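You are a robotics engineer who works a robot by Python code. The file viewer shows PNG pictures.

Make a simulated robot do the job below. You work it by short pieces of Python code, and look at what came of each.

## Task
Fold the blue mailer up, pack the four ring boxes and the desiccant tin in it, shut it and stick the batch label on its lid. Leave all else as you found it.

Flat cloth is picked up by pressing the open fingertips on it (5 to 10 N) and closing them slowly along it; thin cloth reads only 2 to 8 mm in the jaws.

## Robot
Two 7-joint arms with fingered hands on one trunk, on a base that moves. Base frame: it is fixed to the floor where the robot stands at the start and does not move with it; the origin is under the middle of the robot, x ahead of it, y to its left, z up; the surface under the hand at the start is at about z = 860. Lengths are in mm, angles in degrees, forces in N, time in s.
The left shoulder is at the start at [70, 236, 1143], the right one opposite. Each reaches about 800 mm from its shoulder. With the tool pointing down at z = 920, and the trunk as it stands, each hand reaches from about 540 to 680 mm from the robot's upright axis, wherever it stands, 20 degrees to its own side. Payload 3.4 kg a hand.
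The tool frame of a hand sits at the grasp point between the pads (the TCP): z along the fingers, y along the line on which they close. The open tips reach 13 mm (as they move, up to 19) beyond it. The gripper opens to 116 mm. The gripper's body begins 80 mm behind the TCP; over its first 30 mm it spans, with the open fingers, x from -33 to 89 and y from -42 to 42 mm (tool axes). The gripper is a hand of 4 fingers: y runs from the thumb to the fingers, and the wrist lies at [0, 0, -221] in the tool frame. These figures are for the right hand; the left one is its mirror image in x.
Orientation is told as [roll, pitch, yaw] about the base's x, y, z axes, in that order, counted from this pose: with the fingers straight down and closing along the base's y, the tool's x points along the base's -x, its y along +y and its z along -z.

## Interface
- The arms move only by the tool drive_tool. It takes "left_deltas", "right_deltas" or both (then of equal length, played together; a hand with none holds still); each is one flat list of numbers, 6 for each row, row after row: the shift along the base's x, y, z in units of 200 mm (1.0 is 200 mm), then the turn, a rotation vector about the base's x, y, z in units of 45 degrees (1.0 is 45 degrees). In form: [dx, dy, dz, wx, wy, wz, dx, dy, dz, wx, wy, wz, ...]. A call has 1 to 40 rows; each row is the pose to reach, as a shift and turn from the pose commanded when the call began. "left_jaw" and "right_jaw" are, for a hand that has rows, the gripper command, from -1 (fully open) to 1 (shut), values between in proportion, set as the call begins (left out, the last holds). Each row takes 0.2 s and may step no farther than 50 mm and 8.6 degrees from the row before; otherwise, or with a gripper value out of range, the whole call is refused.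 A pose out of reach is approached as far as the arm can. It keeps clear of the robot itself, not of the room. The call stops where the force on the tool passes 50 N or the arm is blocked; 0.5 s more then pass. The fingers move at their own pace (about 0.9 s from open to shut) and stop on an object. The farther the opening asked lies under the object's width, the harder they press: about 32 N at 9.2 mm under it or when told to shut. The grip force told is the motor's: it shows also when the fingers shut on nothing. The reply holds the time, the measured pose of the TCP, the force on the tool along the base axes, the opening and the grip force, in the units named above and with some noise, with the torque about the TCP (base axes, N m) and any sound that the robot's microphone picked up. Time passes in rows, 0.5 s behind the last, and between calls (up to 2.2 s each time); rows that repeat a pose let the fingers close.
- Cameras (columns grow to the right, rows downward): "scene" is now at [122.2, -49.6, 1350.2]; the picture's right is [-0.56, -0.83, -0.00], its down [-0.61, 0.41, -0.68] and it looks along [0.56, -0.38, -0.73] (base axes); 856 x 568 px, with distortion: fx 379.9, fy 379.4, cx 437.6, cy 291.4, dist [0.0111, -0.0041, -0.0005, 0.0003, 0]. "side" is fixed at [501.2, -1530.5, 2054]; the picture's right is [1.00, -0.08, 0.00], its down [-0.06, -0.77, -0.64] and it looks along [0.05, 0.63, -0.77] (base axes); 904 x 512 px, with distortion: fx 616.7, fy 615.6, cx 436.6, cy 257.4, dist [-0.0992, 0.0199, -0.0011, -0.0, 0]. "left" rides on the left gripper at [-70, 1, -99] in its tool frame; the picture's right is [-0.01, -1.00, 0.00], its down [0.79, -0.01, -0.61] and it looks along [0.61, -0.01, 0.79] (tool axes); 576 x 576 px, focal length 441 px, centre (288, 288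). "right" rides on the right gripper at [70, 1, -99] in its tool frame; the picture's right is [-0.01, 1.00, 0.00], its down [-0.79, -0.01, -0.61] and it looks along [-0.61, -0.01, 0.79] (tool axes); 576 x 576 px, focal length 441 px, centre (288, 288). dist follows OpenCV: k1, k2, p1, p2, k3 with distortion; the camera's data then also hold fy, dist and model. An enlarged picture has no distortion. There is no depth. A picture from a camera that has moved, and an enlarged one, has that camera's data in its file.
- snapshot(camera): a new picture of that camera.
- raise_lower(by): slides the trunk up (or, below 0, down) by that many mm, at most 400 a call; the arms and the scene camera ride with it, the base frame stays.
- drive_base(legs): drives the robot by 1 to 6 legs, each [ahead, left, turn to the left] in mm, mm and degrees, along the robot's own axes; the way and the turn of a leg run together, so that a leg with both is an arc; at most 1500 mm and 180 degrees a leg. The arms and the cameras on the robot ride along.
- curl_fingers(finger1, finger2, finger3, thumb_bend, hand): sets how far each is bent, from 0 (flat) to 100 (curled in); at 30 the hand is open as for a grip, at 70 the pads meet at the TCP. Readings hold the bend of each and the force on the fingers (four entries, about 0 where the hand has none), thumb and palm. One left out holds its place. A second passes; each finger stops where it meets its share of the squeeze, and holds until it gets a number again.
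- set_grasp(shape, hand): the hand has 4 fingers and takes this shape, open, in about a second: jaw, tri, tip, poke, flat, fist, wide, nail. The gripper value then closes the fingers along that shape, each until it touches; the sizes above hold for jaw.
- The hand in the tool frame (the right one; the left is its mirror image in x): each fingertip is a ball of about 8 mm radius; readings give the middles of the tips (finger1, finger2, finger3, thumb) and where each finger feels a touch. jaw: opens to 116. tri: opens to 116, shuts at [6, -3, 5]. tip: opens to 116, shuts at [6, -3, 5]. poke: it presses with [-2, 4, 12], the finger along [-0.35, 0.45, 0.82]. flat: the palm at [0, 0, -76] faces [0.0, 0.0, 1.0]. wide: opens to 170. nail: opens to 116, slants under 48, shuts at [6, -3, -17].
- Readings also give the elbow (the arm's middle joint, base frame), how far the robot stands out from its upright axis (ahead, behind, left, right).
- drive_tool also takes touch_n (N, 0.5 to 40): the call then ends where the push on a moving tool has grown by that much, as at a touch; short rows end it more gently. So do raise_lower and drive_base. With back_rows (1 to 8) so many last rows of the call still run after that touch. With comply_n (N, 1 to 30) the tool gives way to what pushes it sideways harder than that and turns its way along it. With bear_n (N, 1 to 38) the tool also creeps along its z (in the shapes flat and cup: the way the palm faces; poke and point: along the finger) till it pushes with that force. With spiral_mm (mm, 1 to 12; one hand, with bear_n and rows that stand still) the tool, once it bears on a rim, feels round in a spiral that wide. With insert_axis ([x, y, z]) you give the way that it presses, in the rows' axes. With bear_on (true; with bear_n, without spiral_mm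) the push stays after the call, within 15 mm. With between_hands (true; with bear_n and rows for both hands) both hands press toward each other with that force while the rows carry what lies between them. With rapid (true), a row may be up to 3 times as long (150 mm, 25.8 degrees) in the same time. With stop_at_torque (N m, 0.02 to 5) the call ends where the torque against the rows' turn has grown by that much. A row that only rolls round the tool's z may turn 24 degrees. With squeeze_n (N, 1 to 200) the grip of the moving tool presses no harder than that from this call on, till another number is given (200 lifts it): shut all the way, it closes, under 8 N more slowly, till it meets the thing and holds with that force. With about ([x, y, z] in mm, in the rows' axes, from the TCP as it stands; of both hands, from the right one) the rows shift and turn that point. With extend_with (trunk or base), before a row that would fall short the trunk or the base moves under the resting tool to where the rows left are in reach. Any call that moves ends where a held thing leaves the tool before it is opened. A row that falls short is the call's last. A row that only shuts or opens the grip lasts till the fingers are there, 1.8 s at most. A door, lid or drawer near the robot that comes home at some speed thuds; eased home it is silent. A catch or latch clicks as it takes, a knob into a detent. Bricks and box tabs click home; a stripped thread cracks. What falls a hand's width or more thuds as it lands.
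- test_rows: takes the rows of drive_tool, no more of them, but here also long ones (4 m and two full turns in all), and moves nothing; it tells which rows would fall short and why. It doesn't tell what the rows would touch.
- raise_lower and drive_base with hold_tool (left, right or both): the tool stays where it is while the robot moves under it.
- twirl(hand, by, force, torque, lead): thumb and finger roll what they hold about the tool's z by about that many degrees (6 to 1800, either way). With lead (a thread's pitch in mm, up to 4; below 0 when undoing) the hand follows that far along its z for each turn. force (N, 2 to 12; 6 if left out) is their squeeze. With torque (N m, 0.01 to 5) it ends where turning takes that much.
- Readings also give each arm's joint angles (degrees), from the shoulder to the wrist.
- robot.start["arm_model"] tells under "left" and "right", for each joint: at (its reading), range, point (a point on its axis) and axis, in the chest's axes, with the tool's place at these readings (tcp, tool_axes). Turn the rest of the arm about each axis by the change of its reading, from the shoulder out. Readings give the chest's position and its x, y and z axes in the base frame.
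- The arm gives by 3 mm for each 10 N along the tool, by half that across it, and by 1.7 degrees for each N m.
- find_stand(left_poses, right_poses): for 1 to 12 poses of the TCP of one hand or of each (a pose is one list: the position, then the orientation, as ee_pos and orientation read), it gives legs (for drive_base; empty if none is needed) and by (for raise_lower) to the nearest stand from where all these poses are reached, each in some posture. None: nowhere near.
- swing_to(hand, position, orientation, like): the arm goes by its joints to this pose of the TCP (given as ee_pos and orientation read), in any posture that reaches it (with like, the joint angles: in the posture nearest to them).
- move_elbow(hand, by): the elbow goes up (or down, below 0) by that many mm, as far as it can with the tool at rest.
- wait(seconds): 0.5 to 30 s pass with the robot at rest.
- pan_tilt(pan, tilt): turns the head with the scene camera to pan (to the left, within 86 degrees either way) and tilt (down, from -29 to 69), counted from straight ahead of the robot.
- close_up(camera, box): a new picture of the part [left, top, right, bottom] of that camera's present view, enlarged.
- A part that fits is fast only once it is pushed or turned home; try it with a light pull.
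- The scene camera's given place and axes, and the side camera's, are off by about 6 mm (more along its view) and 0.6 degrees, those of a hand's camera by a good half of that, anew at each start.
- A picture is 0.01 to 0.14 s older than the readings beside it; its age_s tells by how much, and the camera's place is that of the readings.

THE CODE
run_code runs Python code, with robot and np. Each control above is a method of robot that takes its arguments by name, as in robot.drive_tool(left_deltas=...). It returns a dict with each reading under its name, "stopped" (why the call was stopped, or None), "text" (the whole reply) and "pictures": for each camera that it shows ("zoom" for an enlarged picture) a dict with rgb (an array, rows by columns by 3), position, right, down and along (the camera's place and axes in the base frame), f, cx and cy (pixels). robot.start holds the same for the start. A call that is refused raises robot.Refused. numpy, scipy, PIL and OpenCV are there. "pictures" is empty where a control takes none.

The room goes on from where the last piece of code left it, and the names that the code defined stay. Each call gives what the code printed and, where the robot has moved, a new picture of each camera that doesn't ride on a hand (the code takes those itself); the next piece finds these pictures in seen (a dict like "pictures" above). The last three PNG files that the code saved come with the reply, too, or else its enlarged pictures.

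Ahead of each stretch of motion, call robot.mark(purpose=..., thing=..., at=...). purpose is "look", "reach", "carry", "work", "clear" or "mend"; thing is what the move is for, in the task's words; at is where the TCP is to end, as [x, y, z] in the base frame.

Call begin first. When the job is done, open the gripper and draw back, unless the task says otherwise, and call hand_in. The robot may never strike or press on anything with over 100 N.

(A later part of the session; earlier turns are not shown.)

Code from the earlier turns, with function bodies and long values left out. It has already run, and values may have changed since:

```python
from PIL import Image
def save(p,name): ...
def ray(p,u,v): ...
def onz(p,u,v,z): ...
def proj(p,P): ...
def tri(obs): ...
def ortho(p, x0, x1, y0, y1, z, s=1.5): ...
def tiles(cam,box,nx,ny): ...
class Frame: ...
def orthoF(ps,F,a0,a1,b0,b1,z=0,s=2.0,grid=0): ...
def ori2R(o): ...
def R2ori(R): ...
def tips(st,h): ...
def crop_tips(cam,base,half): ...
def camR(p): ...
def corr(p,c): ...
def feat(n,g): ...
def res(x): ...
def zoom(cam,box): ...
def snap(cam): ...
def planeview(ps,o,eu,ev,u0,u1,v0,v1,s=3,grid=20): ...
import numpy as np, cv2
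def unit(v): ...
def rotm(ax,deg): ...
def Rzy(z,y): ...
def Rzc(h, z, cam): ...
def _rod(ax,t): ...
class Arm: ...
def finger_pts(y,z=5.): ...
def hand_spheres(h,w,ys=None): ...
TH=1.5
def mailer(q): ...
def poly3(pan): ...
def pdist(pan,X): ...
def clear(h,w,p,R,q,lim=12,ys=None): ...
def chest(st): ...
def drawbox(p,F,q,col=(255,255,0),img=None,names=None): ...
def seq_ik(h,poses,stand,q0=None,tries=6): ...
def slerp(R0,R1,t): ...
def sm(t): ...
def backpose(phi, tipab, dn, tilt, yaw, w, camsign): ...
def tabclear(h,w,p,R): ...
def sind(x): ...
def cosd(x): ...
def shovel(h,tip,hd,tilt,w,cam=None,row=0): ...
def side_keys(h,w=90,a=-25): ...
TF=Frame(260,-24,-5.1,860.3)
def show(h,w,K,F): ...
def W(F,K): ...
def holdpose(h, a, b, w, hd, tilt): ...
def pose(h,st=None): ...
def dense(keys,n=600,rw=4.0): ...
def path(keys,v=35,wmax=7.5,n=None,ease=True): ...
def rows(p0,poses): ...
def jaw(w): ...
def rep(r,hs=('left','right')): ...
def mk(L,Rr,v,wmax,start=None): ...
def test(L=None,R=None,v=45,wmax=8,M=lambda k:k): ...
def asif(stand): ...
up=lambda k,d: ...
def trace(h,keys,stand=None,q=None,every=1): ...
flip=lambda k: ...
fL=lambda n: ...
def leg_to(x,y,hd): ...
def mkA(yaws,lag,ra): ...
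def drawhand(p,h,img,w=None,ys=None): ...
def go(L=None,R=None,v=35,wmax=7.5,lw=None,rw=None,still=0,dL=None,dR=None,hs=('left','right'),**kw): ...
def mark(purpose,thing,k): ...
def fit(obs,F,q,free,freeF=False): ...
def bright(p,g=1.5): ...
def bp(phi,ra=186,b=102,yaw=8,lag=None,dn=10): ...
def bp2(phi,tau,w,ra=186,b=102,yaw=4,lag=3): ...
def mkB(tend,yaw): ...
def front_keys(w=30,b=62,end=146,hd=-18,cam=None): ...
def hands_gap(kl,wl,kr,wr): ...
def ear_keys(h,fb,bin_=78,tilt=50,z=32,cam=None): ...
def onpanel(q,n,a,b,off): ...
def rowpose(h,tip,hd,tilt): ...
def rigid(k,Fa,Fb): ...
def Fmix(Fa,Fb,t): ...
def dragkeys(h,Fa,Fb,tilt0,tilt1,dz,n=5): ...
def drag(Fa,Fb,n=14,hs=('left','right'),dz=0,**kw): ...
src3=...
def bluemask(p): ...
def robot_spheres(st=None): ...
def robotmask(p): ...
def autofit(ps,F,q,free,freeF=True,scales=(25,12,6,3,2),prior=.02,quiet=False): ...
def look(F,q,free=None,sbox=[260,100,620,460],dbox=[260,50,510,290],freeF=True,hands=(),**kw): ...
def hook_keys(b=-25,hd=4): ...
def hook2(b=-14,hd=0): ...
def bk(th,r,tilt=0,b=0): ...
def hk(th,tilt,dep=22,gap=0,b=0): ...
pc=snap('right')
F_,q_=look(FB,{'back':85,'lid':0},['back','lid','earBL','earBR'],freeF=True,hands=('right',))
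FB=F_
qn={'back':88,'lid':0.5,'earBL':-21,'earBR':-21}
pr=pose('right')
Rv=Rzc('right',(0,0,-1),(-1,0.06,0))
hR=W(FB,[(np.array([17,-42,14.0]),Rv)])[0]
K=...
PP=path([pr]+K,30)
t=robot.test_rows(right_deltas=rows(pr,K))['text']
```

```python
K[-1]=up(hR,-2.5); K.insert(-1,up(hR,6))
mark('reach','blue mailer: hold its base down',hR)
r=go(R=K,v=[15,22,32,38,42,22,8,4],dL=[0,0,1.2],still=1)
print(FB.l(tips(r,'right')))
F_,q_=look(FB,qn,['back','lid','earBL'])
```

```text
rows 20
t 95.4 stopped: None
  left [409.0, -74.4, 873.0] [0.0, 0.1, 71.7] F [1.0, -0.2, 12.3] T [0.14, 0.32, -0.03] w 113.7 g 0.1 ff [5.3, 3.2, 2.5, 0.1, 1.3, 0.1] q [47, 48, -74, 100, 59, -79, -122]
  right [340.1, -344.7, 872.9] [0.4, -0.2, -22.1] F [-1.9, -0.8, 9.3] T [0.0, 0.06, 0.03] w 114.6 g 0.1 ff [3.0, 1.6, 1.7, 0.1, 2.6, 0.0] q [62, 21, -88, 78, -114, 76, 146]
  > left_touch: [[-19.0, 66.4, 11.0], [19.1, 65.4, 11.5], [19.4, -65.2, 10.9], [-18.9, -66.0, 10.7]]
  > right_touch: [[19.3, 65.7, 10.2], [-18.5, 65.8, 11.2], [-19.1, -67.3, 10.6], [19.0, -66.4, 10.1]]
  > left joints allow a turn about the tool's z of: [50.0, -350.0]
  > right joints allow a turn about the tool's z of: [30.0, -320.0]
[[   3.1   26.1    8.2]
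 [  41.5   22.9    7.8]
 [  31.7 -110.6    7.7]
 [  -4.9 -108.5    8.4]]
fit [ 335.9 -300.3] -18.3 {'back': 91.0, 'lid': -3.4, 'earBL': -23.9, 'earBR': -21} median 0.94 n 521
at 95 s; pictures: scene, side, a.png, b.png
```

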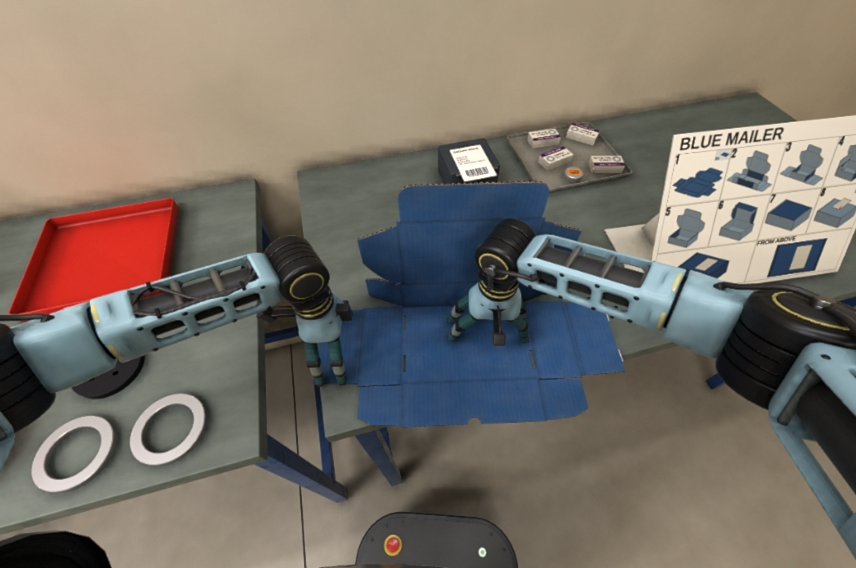

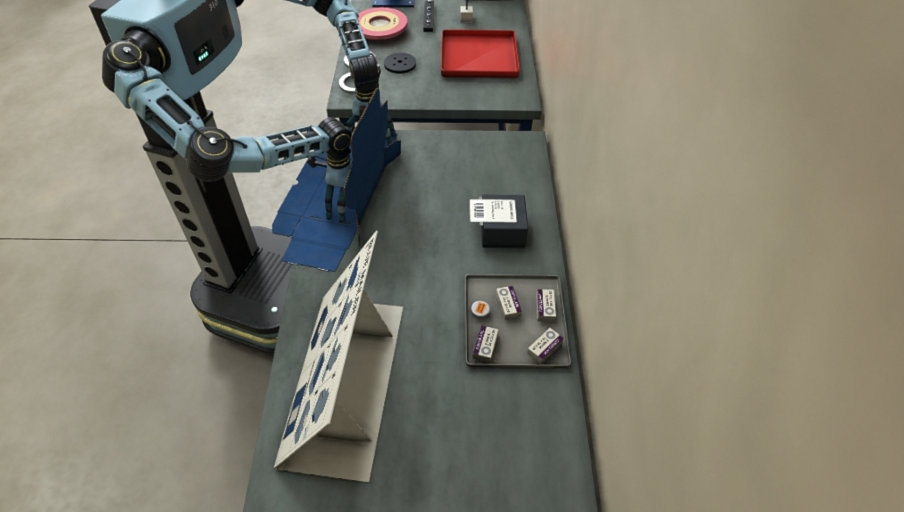

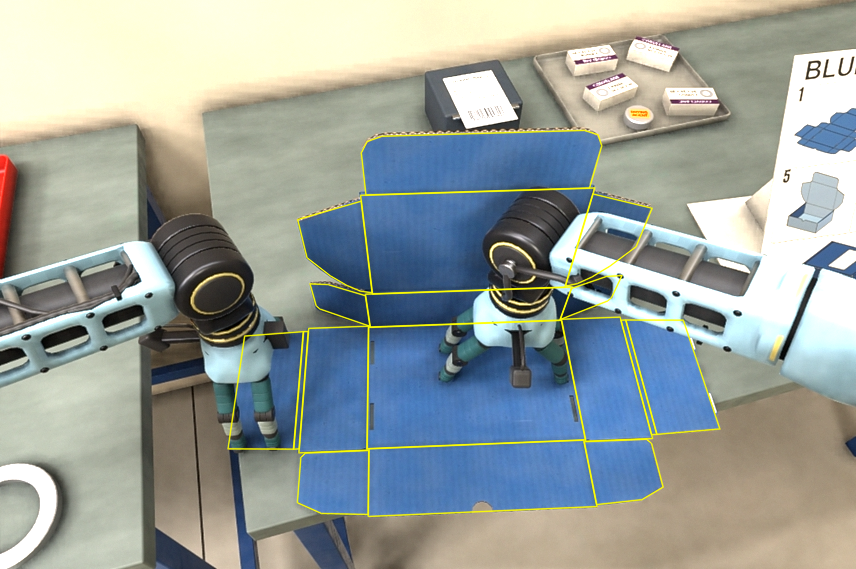

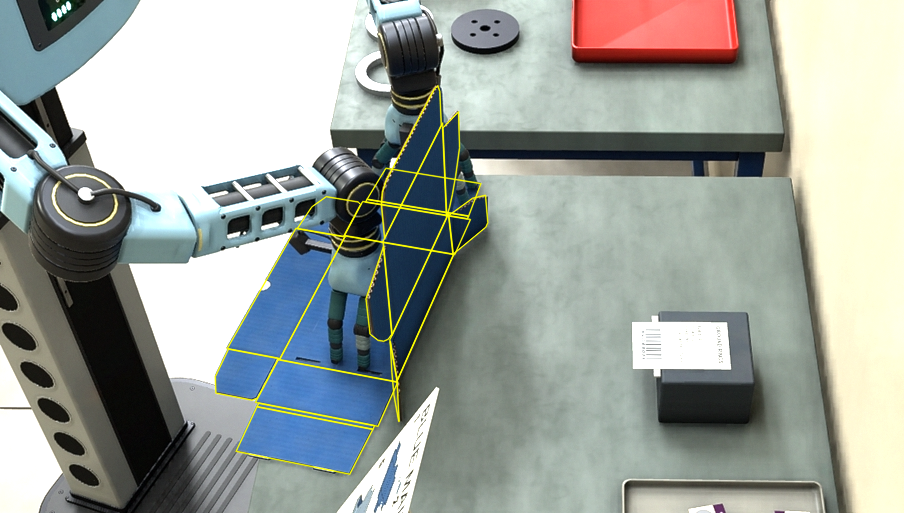

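```python
FB=F_
Ft=Frame(318,-261,-25.5,860.3)
mark('carry','blue mailer: slide it to the corner',rigid(pose('right'),FB,Ft))
r=drag(FB,Ft,8,dz=-0.3)
FB,q_=look(Ft,qn,['back','earBL'])
print(FB.l(tips(r,'left')),FB.l(tips(r,'right')),TF.l(FB.o))
```

```text
t 97.7 stopped: None
  left [419.2, -47.7, 873.3] [-0.1, -0.1, 64.6] F [-1.2, -4.9, 14.5] T [0.09, 0.14, 0.13] w 115.6 g 0.2 ff [5.0, 2.9, 1.4, 0.1, 4.3, 0.0] q [46, 52, -74, 101, 60, -77, -132]
  right [317.4, -306.6, 873.1] [0.0, -0.7, -29.3] F [2.5, -2.6, 10.2] T [-0.1, 0.03, 0.13] w 116.1 g 0.0 ff [2.6, 1.9, 2.8, 0.0, 3.5, 0.0] q [60, 21, -89, 85, -118, 78, 162]
  > left_touch: [[-19.5, 66.3, 10.3], [19.1, 66.2, 10.7], [18.7, -67.0, 11.0], [-18.1, -66.5, 11.8]]
  > right_touch: [[19.0, 65.8, 11.2], [-18.8, 67.4, 11.5], [-18.9, -65.8, 10.5], [19.3, -65.5, 11.6]]
  > left joints allow a turn about the tool's z of: [40.0, -360.0]
  > right joints allow a turn about the tool's z of: [10.0, -340.0]
fit [ 323.4 -269.7] -23.8 {'back': 83.6, 'lid': 0.5, 'earBL': -24.6, 'earBR': -21} median 0.97 n 536
[[-67.5 262.6   8. ]
 [-68.6 224.5   8. ]
 [ 64.5 221.3   9. ]
 [ 64.7 257.8   7.8]] [[  -3.2   32.1    7.8]
 [  34.4   28.9    8.4]
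 [  23.  -103.9    7.9]
 [ -16.1 -100.2    7.9]] [  85. -239.    0.]
at 98 s; pictures: scene, side, a.png, b.png
```

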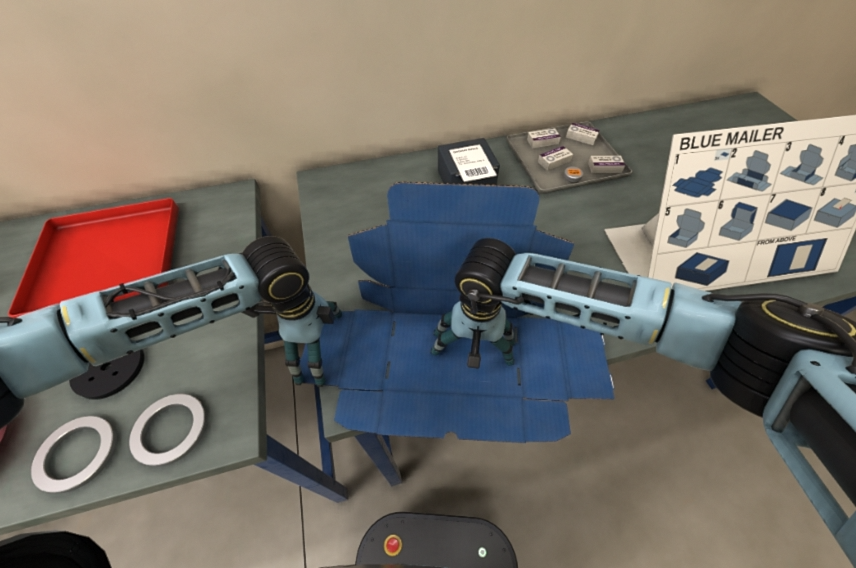

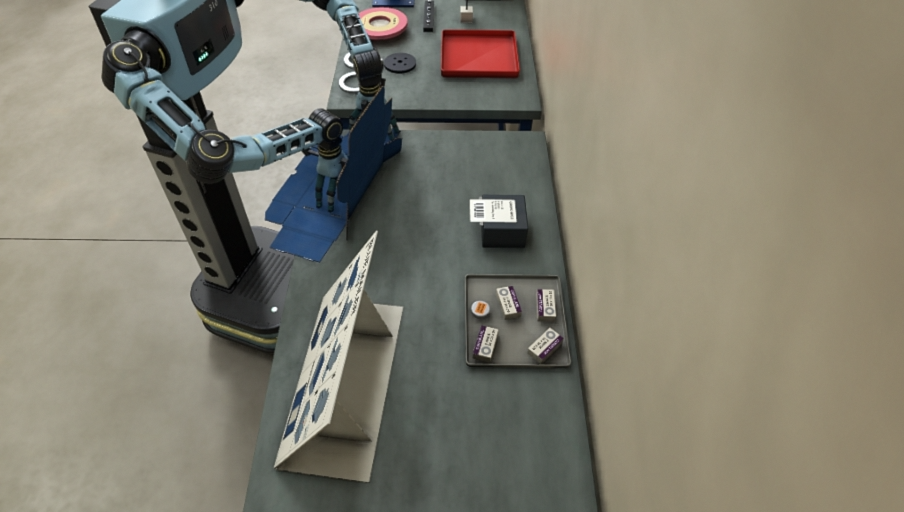

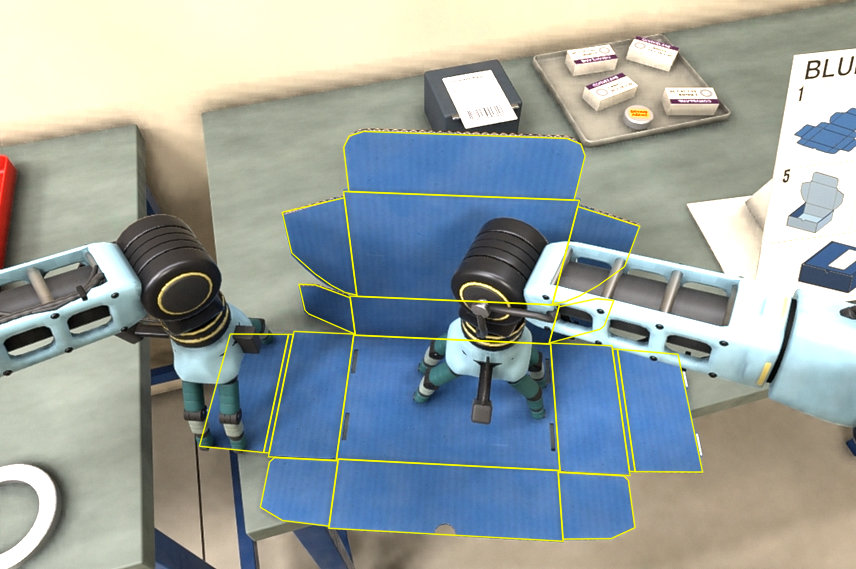

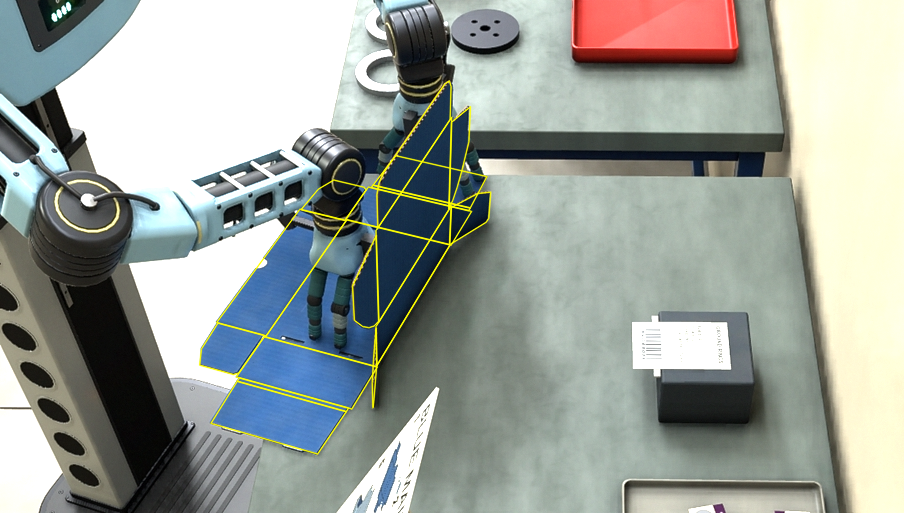

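```python
qn={'back':84,'lid':0.5,'earBL':-24,'earBR':-21}
def front_pose(phi,b=64,hd=-8,w=30,r=58):
    tip=(-78-r*cosd(phi)-10.5*sind(phi),b+phi/14,TH+r*sind(phi)-10.5*cosd(phi))
    return shovel('left',tip,hd,np.interp(phi,[0,50,100,150],[40,48,46,34]),w,-1)
FK=[shovel('left',t,-8,40,30,-1) for t in ((-176,66,34),(-170,64,-6),(-141,64,-13))]+[front_pose(p) for p in (12,30,50,70,90,110,126,140)]
ang=[0,0,0,12,30,50,70,90,110,126,140]
hRl=(np.array([23,-44,9.0]),Rzc('right',(0,0,-1),(-1,0,0))); hR=W(FB,[hRl])[0]
for k,a_ in zip(FK,ang): print(a_,k[0],clear('left',30,*k,dict(qn,front=a_),8),tabclear('left',30,FB.w(k[0]),FB.R@k[1]),hands_gap(k,30,hRl,116))
print([clear('right',116,hRl[0]+[0,0,4],hRl[1],dict(qn,front=f),14) for f in (130,146)])
pl=pose('left'); FW=W(FB,FK)
pre=[up(pl,22),(FB.w([-70,195,62]),slerp(pl[1],FW[0][1],.4)),(FB.w([-145,110,68]),slerp(pl[1],FW[0][1],.85))]
test(L=pre+FW,R=[hR]); trace('left',pre+FW,every=2)
```

```text
0 [-162.4   64.1   53.4] {} {} (100, 'f3 prox', 'cam')
0 [-156.4   62.1   13.4] {} {} (104, 'f3 prox', 'cam')
0 [-127.4   62.1    6.4] {'front': (-0.4, 'f1 dist')} {'table': (9.3, 'f4 tip')} (88, 'f3 prox', 'cam')
12 [-123.9   63.    23.1] {'front': (-2.1, 'f1 dist')} {'table': (8.5, 'f1 tip')} (81, 'f3 prox', 'cam')
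30 [-121.5   64.5   41.9] {'front': (-0.6, 'f1 tip')} {'table': (17.3, 'f1 tip')} (77, 'f3 prox', 'cam')
50 [-112.5   66.1   60.3] {'front': (-0.9, 'f1 tip')} {} (73, 'f3 dist', 'cam')
70 [-96.6  67.4  73.4] {'front': (-1.0, 'f1 tip')} {} (64, 'f3 dist', 'cam')
90 [-77.1  68.8  80.3] {'front': (-0.9, 'f1 tip')} {} (60, 'f3 dist', 'cam')
110 [-55.6  70.1  79.8] {'front': (-0.6, 'f1 tip')} {} (53, 'f3 tip', 'f1 prox')
126 [-38.7  71.1  73.9] {'front': (-0.2, 'f1 tip')} {} (40, 'f3 tip', 'f1 prox')
140 [-25.5  71.9  65.3] {'front': (0.3, 'f1 tip')} {} (31, 'f3 tip', 'f1 prox')
[{'base': (-3.0, 'f1 tip'), 'lid': (9.6, 'block'), 'outR': (2.4, 'f3 tip')}, {'base': (-3.0, 'f1 tip'), 'front': (12.1, 'f1 dist'), 'lid': (9.6, 'block'), 'outR': (2.4, 'f3 tip')}]
every row is in reach
left fingertips at the last pose, as now bent (base frame): [[298.0, -148.0, 877.0], [277.0, -180.0, 878.0], [368.0, -236.0, 957.0], [388.0, -205.0, 955.0]]
right fingertips at the last pose, as now bent (base frame): [[335.0, -249.0, 862.0], [370.0, -263.0, 861.0], [317.0, -385.0, 861.0], [282.0, -370.0, 861.0]]
0 [  60   54  -87  104   67  -73 -129] err 0 marg 39 elbow [ 327.2  226.4 1213.6]
2 [ 31  47 -95 141  -7 -91 -92] err 0 marg 2 elbow [ 267.   225.4 1123.7]
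4 [  -4   33  -74  125  -33  -79 -108] err 0 marg 11 elbow [ 140.5  224.5 1059.6]
6 [   0   33  -72  125  -30  -78 -109] err 0 marg 19 elbow [ 158.3  216.8 1059.8]
8 [  -2   34  -71  130  -36  -78 -110] err 0 marg 14 elbow [ 153.8  224.2 1062.2]
10 [   6   34  -68  131  -25  -81 -114] err 0 marg 13 elbow [ 183.2  210.  1064.3]
12 [  22   35  -72  126   -5  -84 -110] err 0 marg 15 elbow [ 244.2  186.2 1085.8]
at 98 s; pictures: scene, side
```

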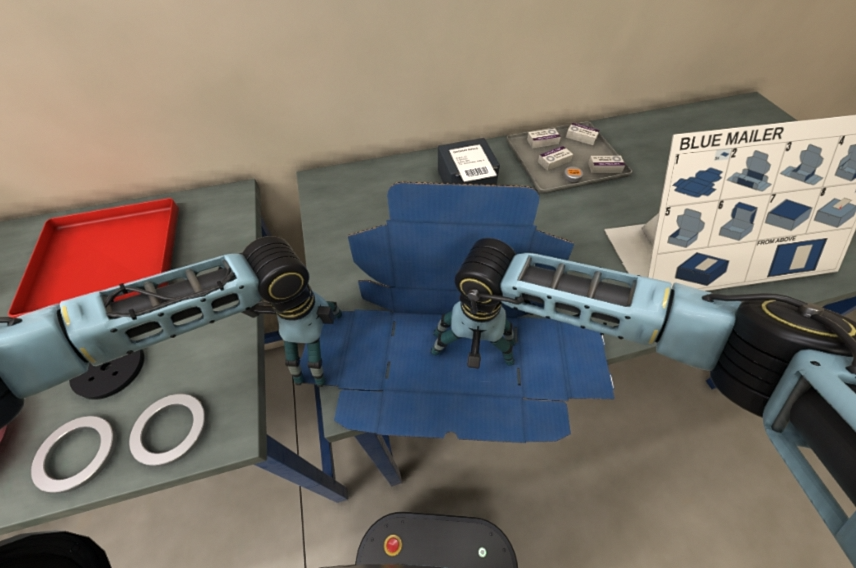

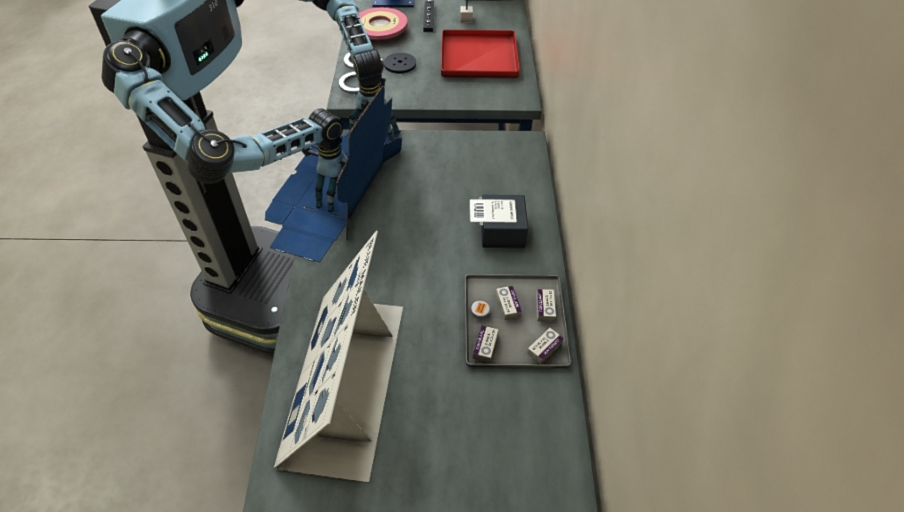

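```python
pre=[up(pl,26),(FB.w([-65,190,62]),slerp(pl[1],FW[0][1],.35)),(FB.w([-135,105,64]),slerp(pl[1],FW[0][1],.8))]
mark('reach','blue mailer: front wall',FW[2])
r=go(L=pre+FW[:1],v=[25,28,35,30,18],lw=30,hs=('left',))
pr=pose('right')
r=go(L=FW[1:3],R=[up(pr,7),up(hR,10),up(hR,1.5)],v={'left':10,'right':7},still=1)
print(FB.l(tips(r,'left')),FB.l(tips(r,'right')))
F_,q_=look(FB,qn,['back','front'],sbox=[260,140,640,500])
p=snap('left'); Image.fromarray(drawbox(p,F_,q_)).save('c.png')
```

```text
rows 11
t 101.3 stopped: None
  left [203.7, -142.4, 910.3] [-39.7, 0.1, 58.2] F [-0.6, 0.3, -0.2] T [-0.01, 0.03, 0.0] w 29.0 g 0.0 ff [0.0, 0.0, 0.0, 0.1, 0.1, 0.0] q [26, 36, -100, 133, -20, -94, -90]
  > right_touch: [[18.6, 66.5, 11.1], [-18.8, 67.3, 10.8], [-19.2, -65.8, 10.7], [19.3, -65.6, 10.7]]
  > left joints allow a turn about the tool's z of: [150.0, -330.0]
rows 10
t 103.9 stopped: None
  left [229.7, -160.6, 864.7] [-40.2, -0.1, 58.3] F [0.5, -0.7, -0.4] T [0.02, 0.01, -0.01] w 29.0 g 0.1 ff [0.0, 0.0, 0.1, 0.1, 0.1, 0.0] q [28, 34, -99, 122, -18, -85, -88]
  right [325.9, -316.1, 873.0] [0.1, 0.1, -23.8] F [-2.0, -0.6, 16.7] T [-0.05, 0.02, -0.16] w 115.4 g 0.0 ff [3.9, 4.2, 5.7, 0.0, 3.3, 0.0] q [60, 21, -89, 82, -116, 78, 153]
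  > right_touch: [[18.6, 66.8, 11.5], [-19.3, 65.8, 10.8], [-18.6, -67.1, 9.9], [19.5, -66.9, 10.9]]
  > left joints allow a turn about the tool's z of: [140.0, -300.0]
  > right joints allow a turn about the tool's z of: [20.0, -330.0]
[[-141.4   83.2  -14.4]
 [-146.5   45.6  -14.7]
 [-110.9   41.1   15.5]
 [-106.3   78.2   15.8]] [[   2.4   25.5    8.2]
 [  40.1   24.1    7.3]
 [  40.  -108.2    8.8]
 [   1.5 -109.3    9.1]]
fit [ 323.2 -269.8] -23.8 {'back': 83.3, 'lid': 0.5, 'earBL': -24, 'earBR': -21, 'front': -0.3} median 1.13 n 616
at 104 s; pictures: scene, side, a.png, b.png, c.png
```

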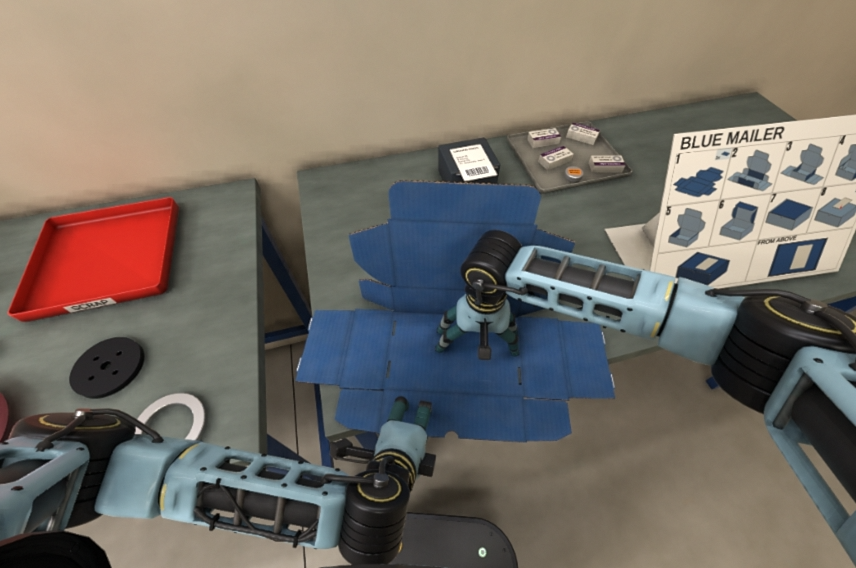

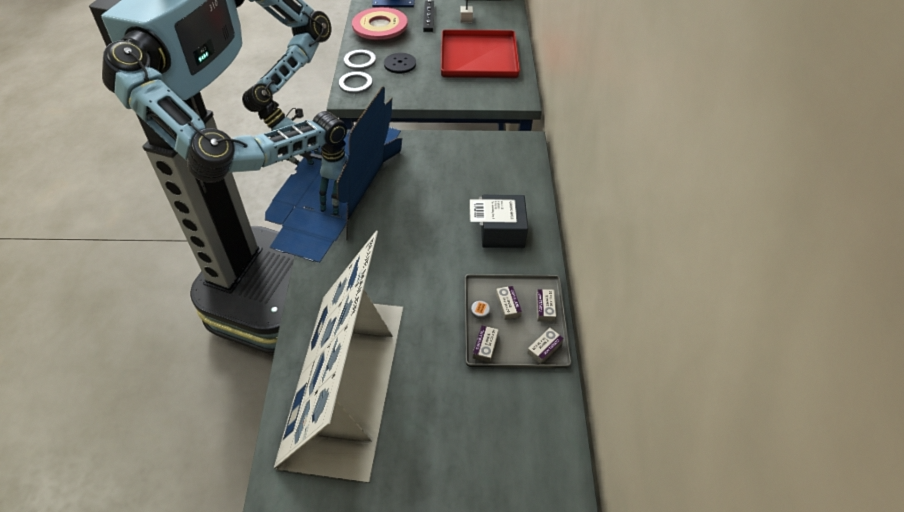

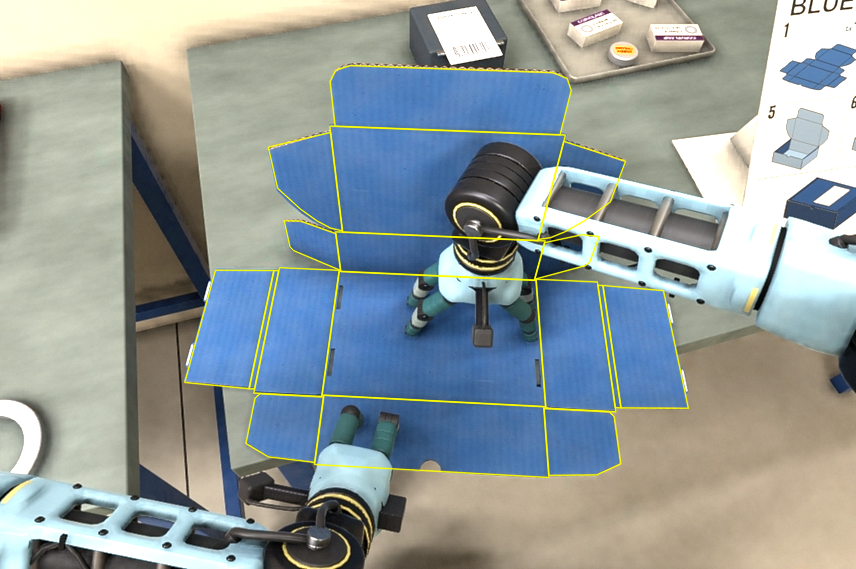

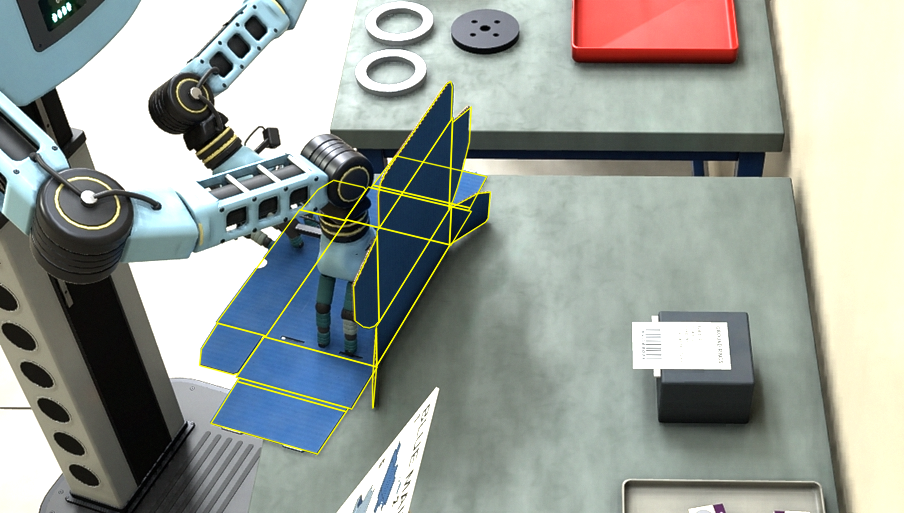

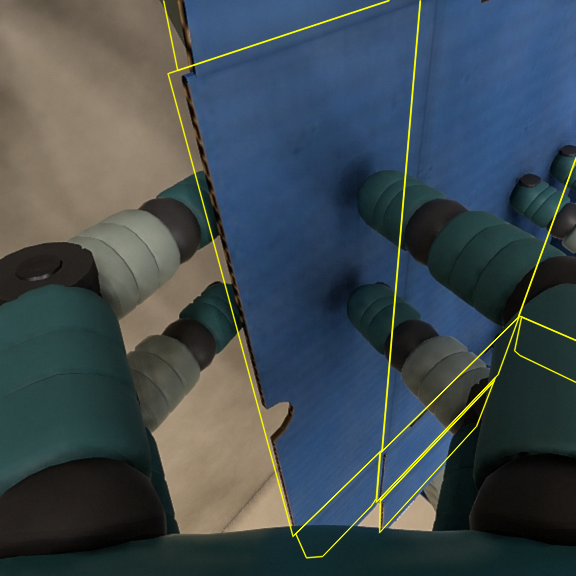

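```python
FW=W(FB,[shovel('left',(-135,64,-12),-8,40,30,-1)]+[front_pose(p,r=56) for p in (12,30,50,70,90,110,126,139)])
mark('work','blue mailer: fold the front wall up',FW[-1])
r=go(L=FW,v=[7,8,10,12,13,13,13,12,9,6],still=1)
print(FB.l(tips(r,'left')))
F_,q_=look(FB,dict(qn,front=138),['front','earFL','earFR'],sbox=[280,240,640,500],dbox=[240,90,420,280])
```

```text
rows 18
t 108.2 stopped: None
  left [326.4, -193.1, 927.8] [-36.6, 0.0, 58.4] F [-2.6, -0.2, 3.4] T [0.07, 0.04, 0.05] w 28.6 g 0.0 ff [3.7, 0.0, 0.0, 0.1, 0.0, 0.0] q [40, 37, -84, 124, 7, -83, -101]
  right [328.3, -315.4, 874.0] [0.1, 0.1, -24.0] F [1.5, 1.0, 17.7] T [-0.2, 0.08, -0.24] w 114.9 g 0.1 ff [3.8, 3.4, 5.4, 0.1, 4.5, 0.0] q [61, 20, -89, 82, -116, 78, 154]
  > left_touch: [[-23.4, 21.0, 13.1], -, -, -]
  > right_touch: [[19.6, 66.2, 10.1], [-18.9, 65.5, 10.2], [-19.5, -66.3, 11.1], [19.2, -66.2, 10.8]]
  > left joints allow a turn about the tool's z of: [130.0, -230.0]
[[-38.7  92.2  53.4]
 [-46.1  54.9  49.4]
 [ -8.6  50.3  77.3]
 [ -4.   87.4  77.5]]
fit [ 328.3 -269.7] -25.7 {'back': 84, 'lid': 0.5, 'earBL': -24, 'earBR': -21, 'front': -949.8, 'earFL': 0.0, 'earFR': -1028.5} median 0.93 n 540
at 108 s; pictures: scene, side, a.png, b.png
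```

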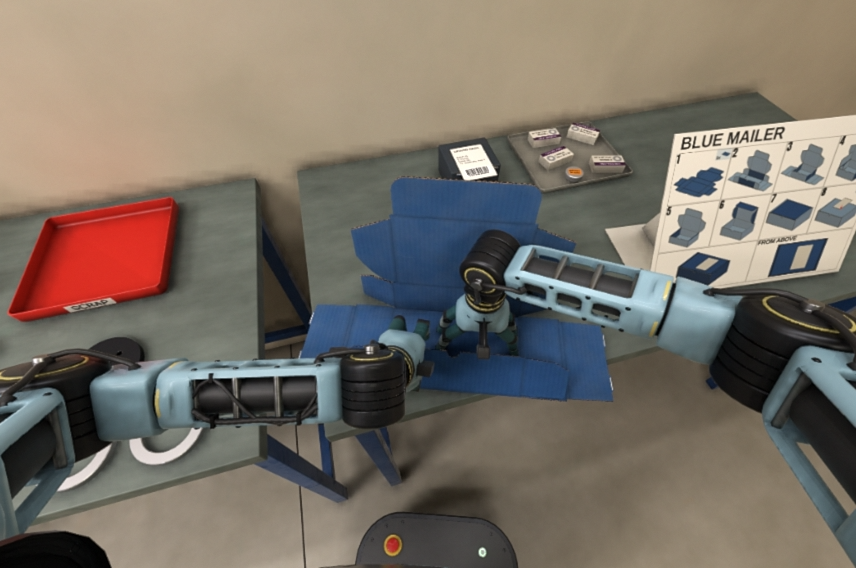

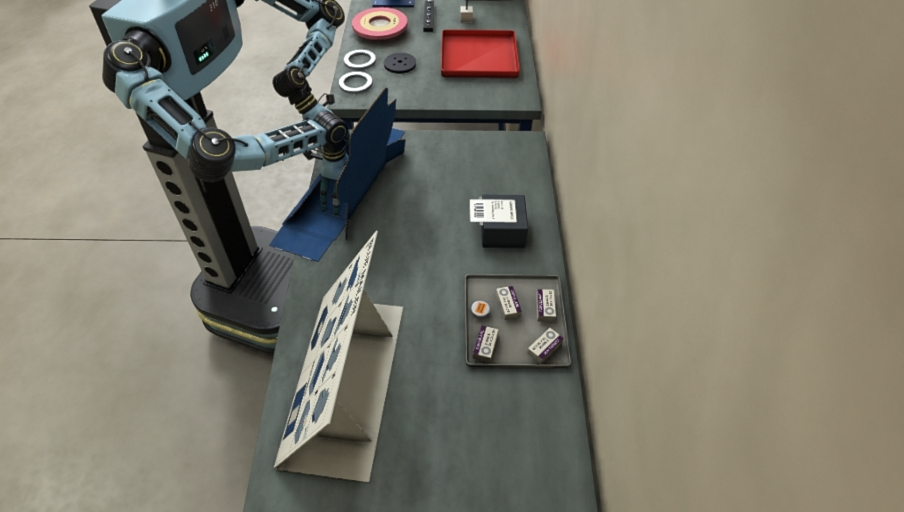

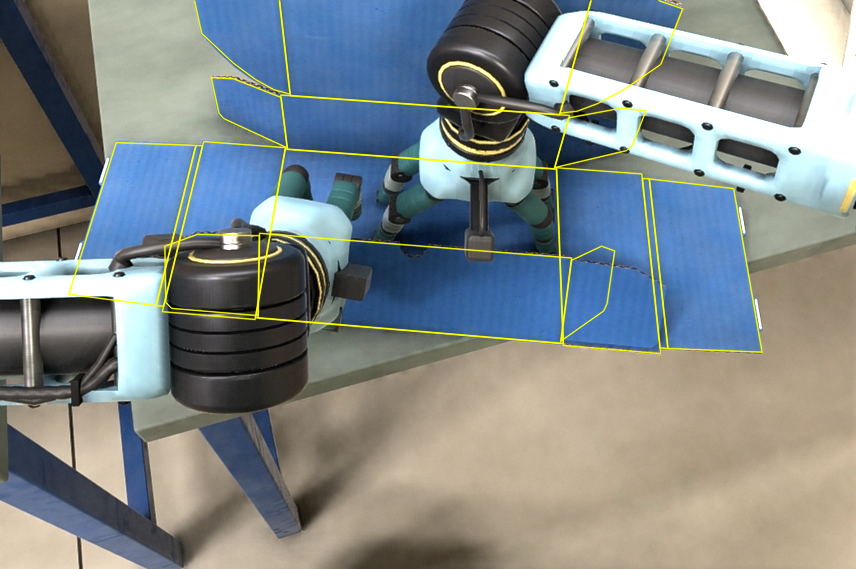

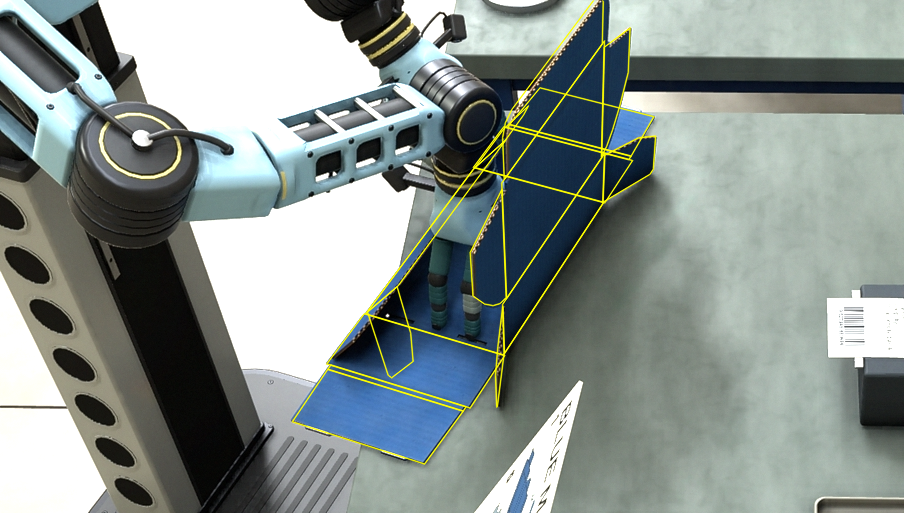

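```python
src3=src3.replace("s=least_squares(res,x,jac,loss='cauchy',f_scale=sc/2,max_nfev=12)","s=least_squares(res,x,jac,loss='cauchy',f_scale=sc/2,max_nfev=12,bounds=(x0-40,x0+40))"); exec(src3)
FB=F_
FW=W(FB,[front_pose(p,r=57) for p in (138,144,150)])
r=go(L=FW,v=4,touch_n=16)
T=FB.l(tips(r,'left')); print(T, [180-np.degrees(np.arctan2(t[2]-1.5,t[0]+78))+np.degrees(np.arcsin(9.5/np.hypot(t[2]-1.5,t[0]+78))) for t in T[:2]])
F_,q_=look(FB,dict(qn,front=143),['front'],sbox=[280,240,640,500],dbox=[240,90,420,280])
```

```text
rows 7
t 110.2 stopped: None
  left [340.2, -195.1, 920.7] [-33.5, -0.2, 56.3] F [-10.0, 3.8, 13.0] T [0.44, 0.25, 0.28] w 30.1 g 0.0 ff [16.3, 0.1, 0.0, 0.0, 0.0, 0.0] q [42, 37, -83, 120, 14, -80, -105]
  right [327.2, -316.3, 874.2] [0.5, -0.1, -23.9] F [4.5, -1.0, 15.3] T [0.05, -0.02, -0.23] w 113.7 g 0.0 ff [5.0, 2.6, 4.1, 0.0, 3.0, 0.1] q [60, 20, -88, 82, -116, 77, 153]
  > left_touch: [[-22.6, 26.3, 12.9], -, -, -]
  > right_touch: [[18.4, 64.9, 11.9], [-19.1, 66.9, 11.4], [-18.1, -66.4, 9.5], [18.1, -65.6, 9.9]]
  > left joints allow a turn about the tool's z of: [120.0, -230.0]
[[-35.7  93.5  42.9]
 [-40.5  56.3  43.1]
 [ -1.6  51.2  68.9]
 [  3.1  88.3  69.3]] [np.float64(144.84178917429435), np.float64(141.812042117599)]
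fit [ 330.1 -270.3] -26.7 {'back': 84, 'lid': 0.5, 'earBL': -24, 'earBR': -21, 'front': 167.1} median 0.88 n 530
at 110 s; pictures: scene, side, a.png, b.png
```

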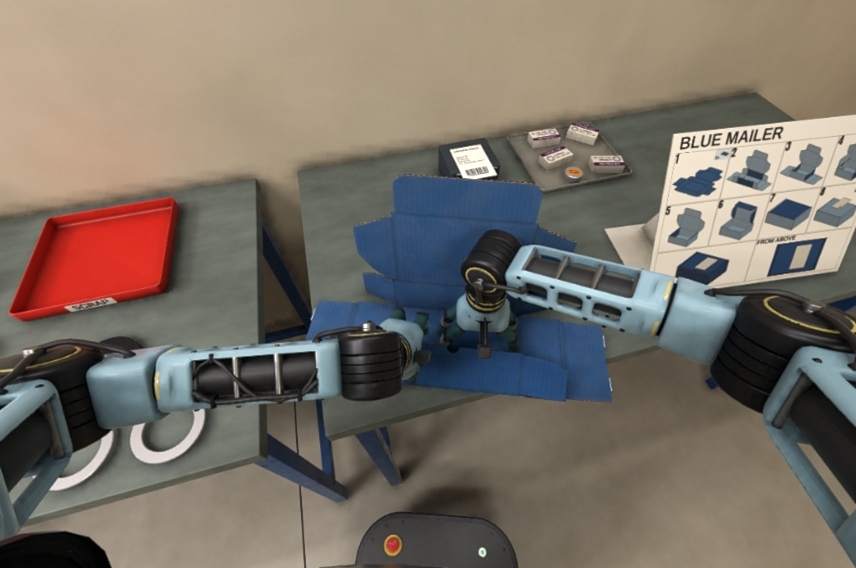

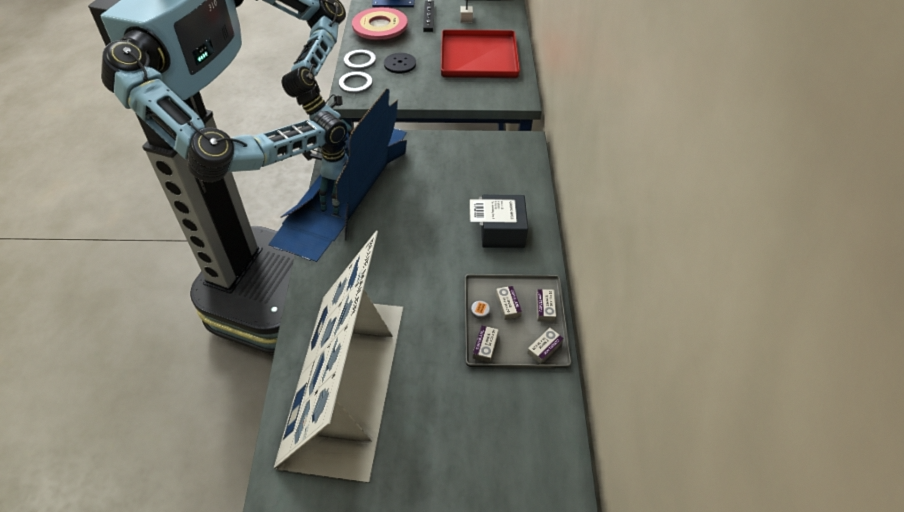

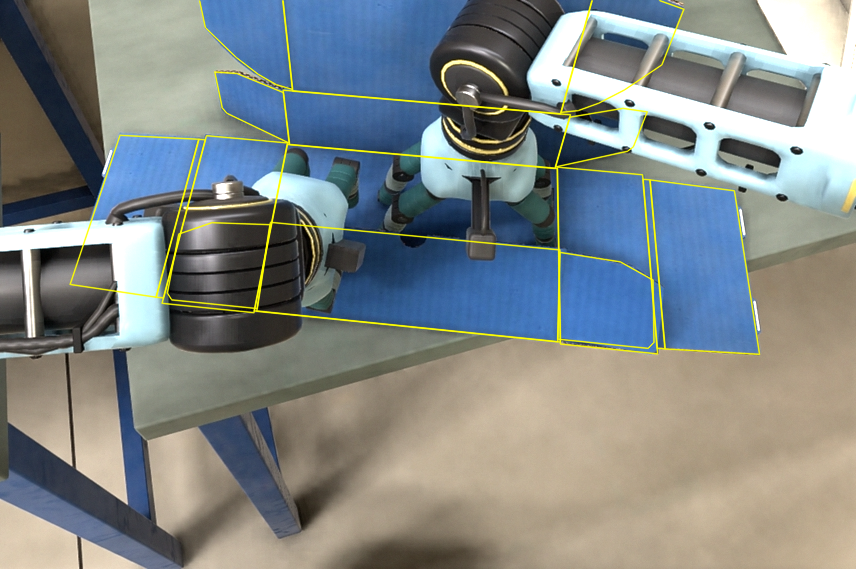

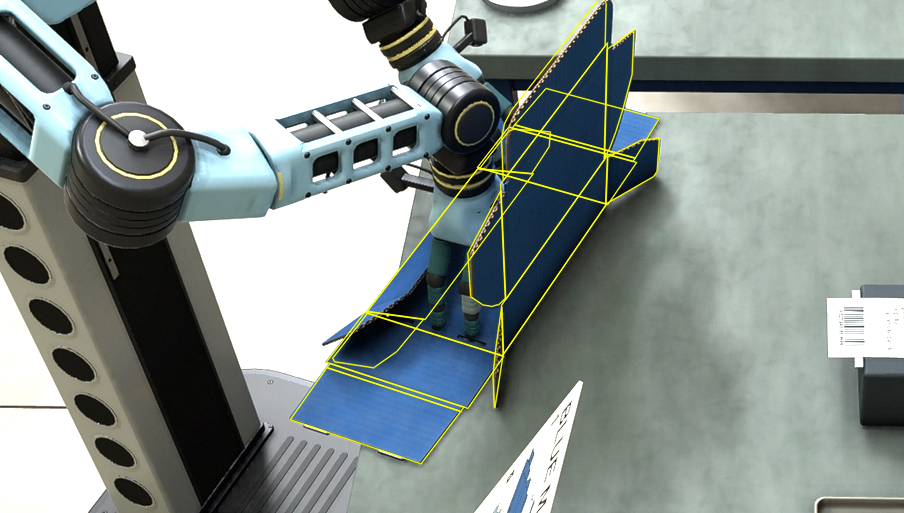

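```python
FB=F_
FW=W(FB,[front_pose(p,r=57) for p in (132,115,98,85,74)])
mark('work','blue mailer: let the front wall rise',FW[-1])
r=go(L=FW,v=[8,14,16,14,10,8])
F_,q_=look(FB,dict(qn,front=84,earFL=-15,earFR=-15),['front','earFL','earFR','back'],sbox=[280,180,640,500],dbox=[240,70,440,280])
```

```text
rows 8
t 113.4 stopped: None
  left [281.7, -169.3, 928.6] [-47.4, 0.2, 55.0] F [0.3, -0.5, -0.1] T [0.01, 0.0, -0.01] w 29.7 g 0.1 ff [0.0, 0.1, 0.0, 0.0, 0.1, 0.0] q [32, 42, -93, 131, -17, -83, -94]
  right [327.6, -316.2, 874.3] [-0.1, 0.0, -23.8] F [-0.3, -0.4, 17.1] T [-0.21, 0.02, -0.19] w 115.7 g 0.0 ff [3.2, 4.4, 6.0, 0.1, 4.0, 0.0] q [61, 20, -89, 82, -116, 78, 153]
  > right_touch: [[18.7, 66.0, 11.0], [-18.7, 66.1, 10.8], [-18.5, -66.2, 10.8], [19.0, -66.4, 11.4]]
  > left joints allow a turn about the tool's z of: [130.0, -290.0]
fit [ 330.5 -270.3] -26.9 {'back': 82.6, 'lid': 0.5, 'earBL': -24, 'earBR': -21, 'front': 75.6, 'earFL': 0.6, 'earFR': 0.2} median 0.95 n 614
at 113 s; pictures: scene, side, a.png, b.png
```

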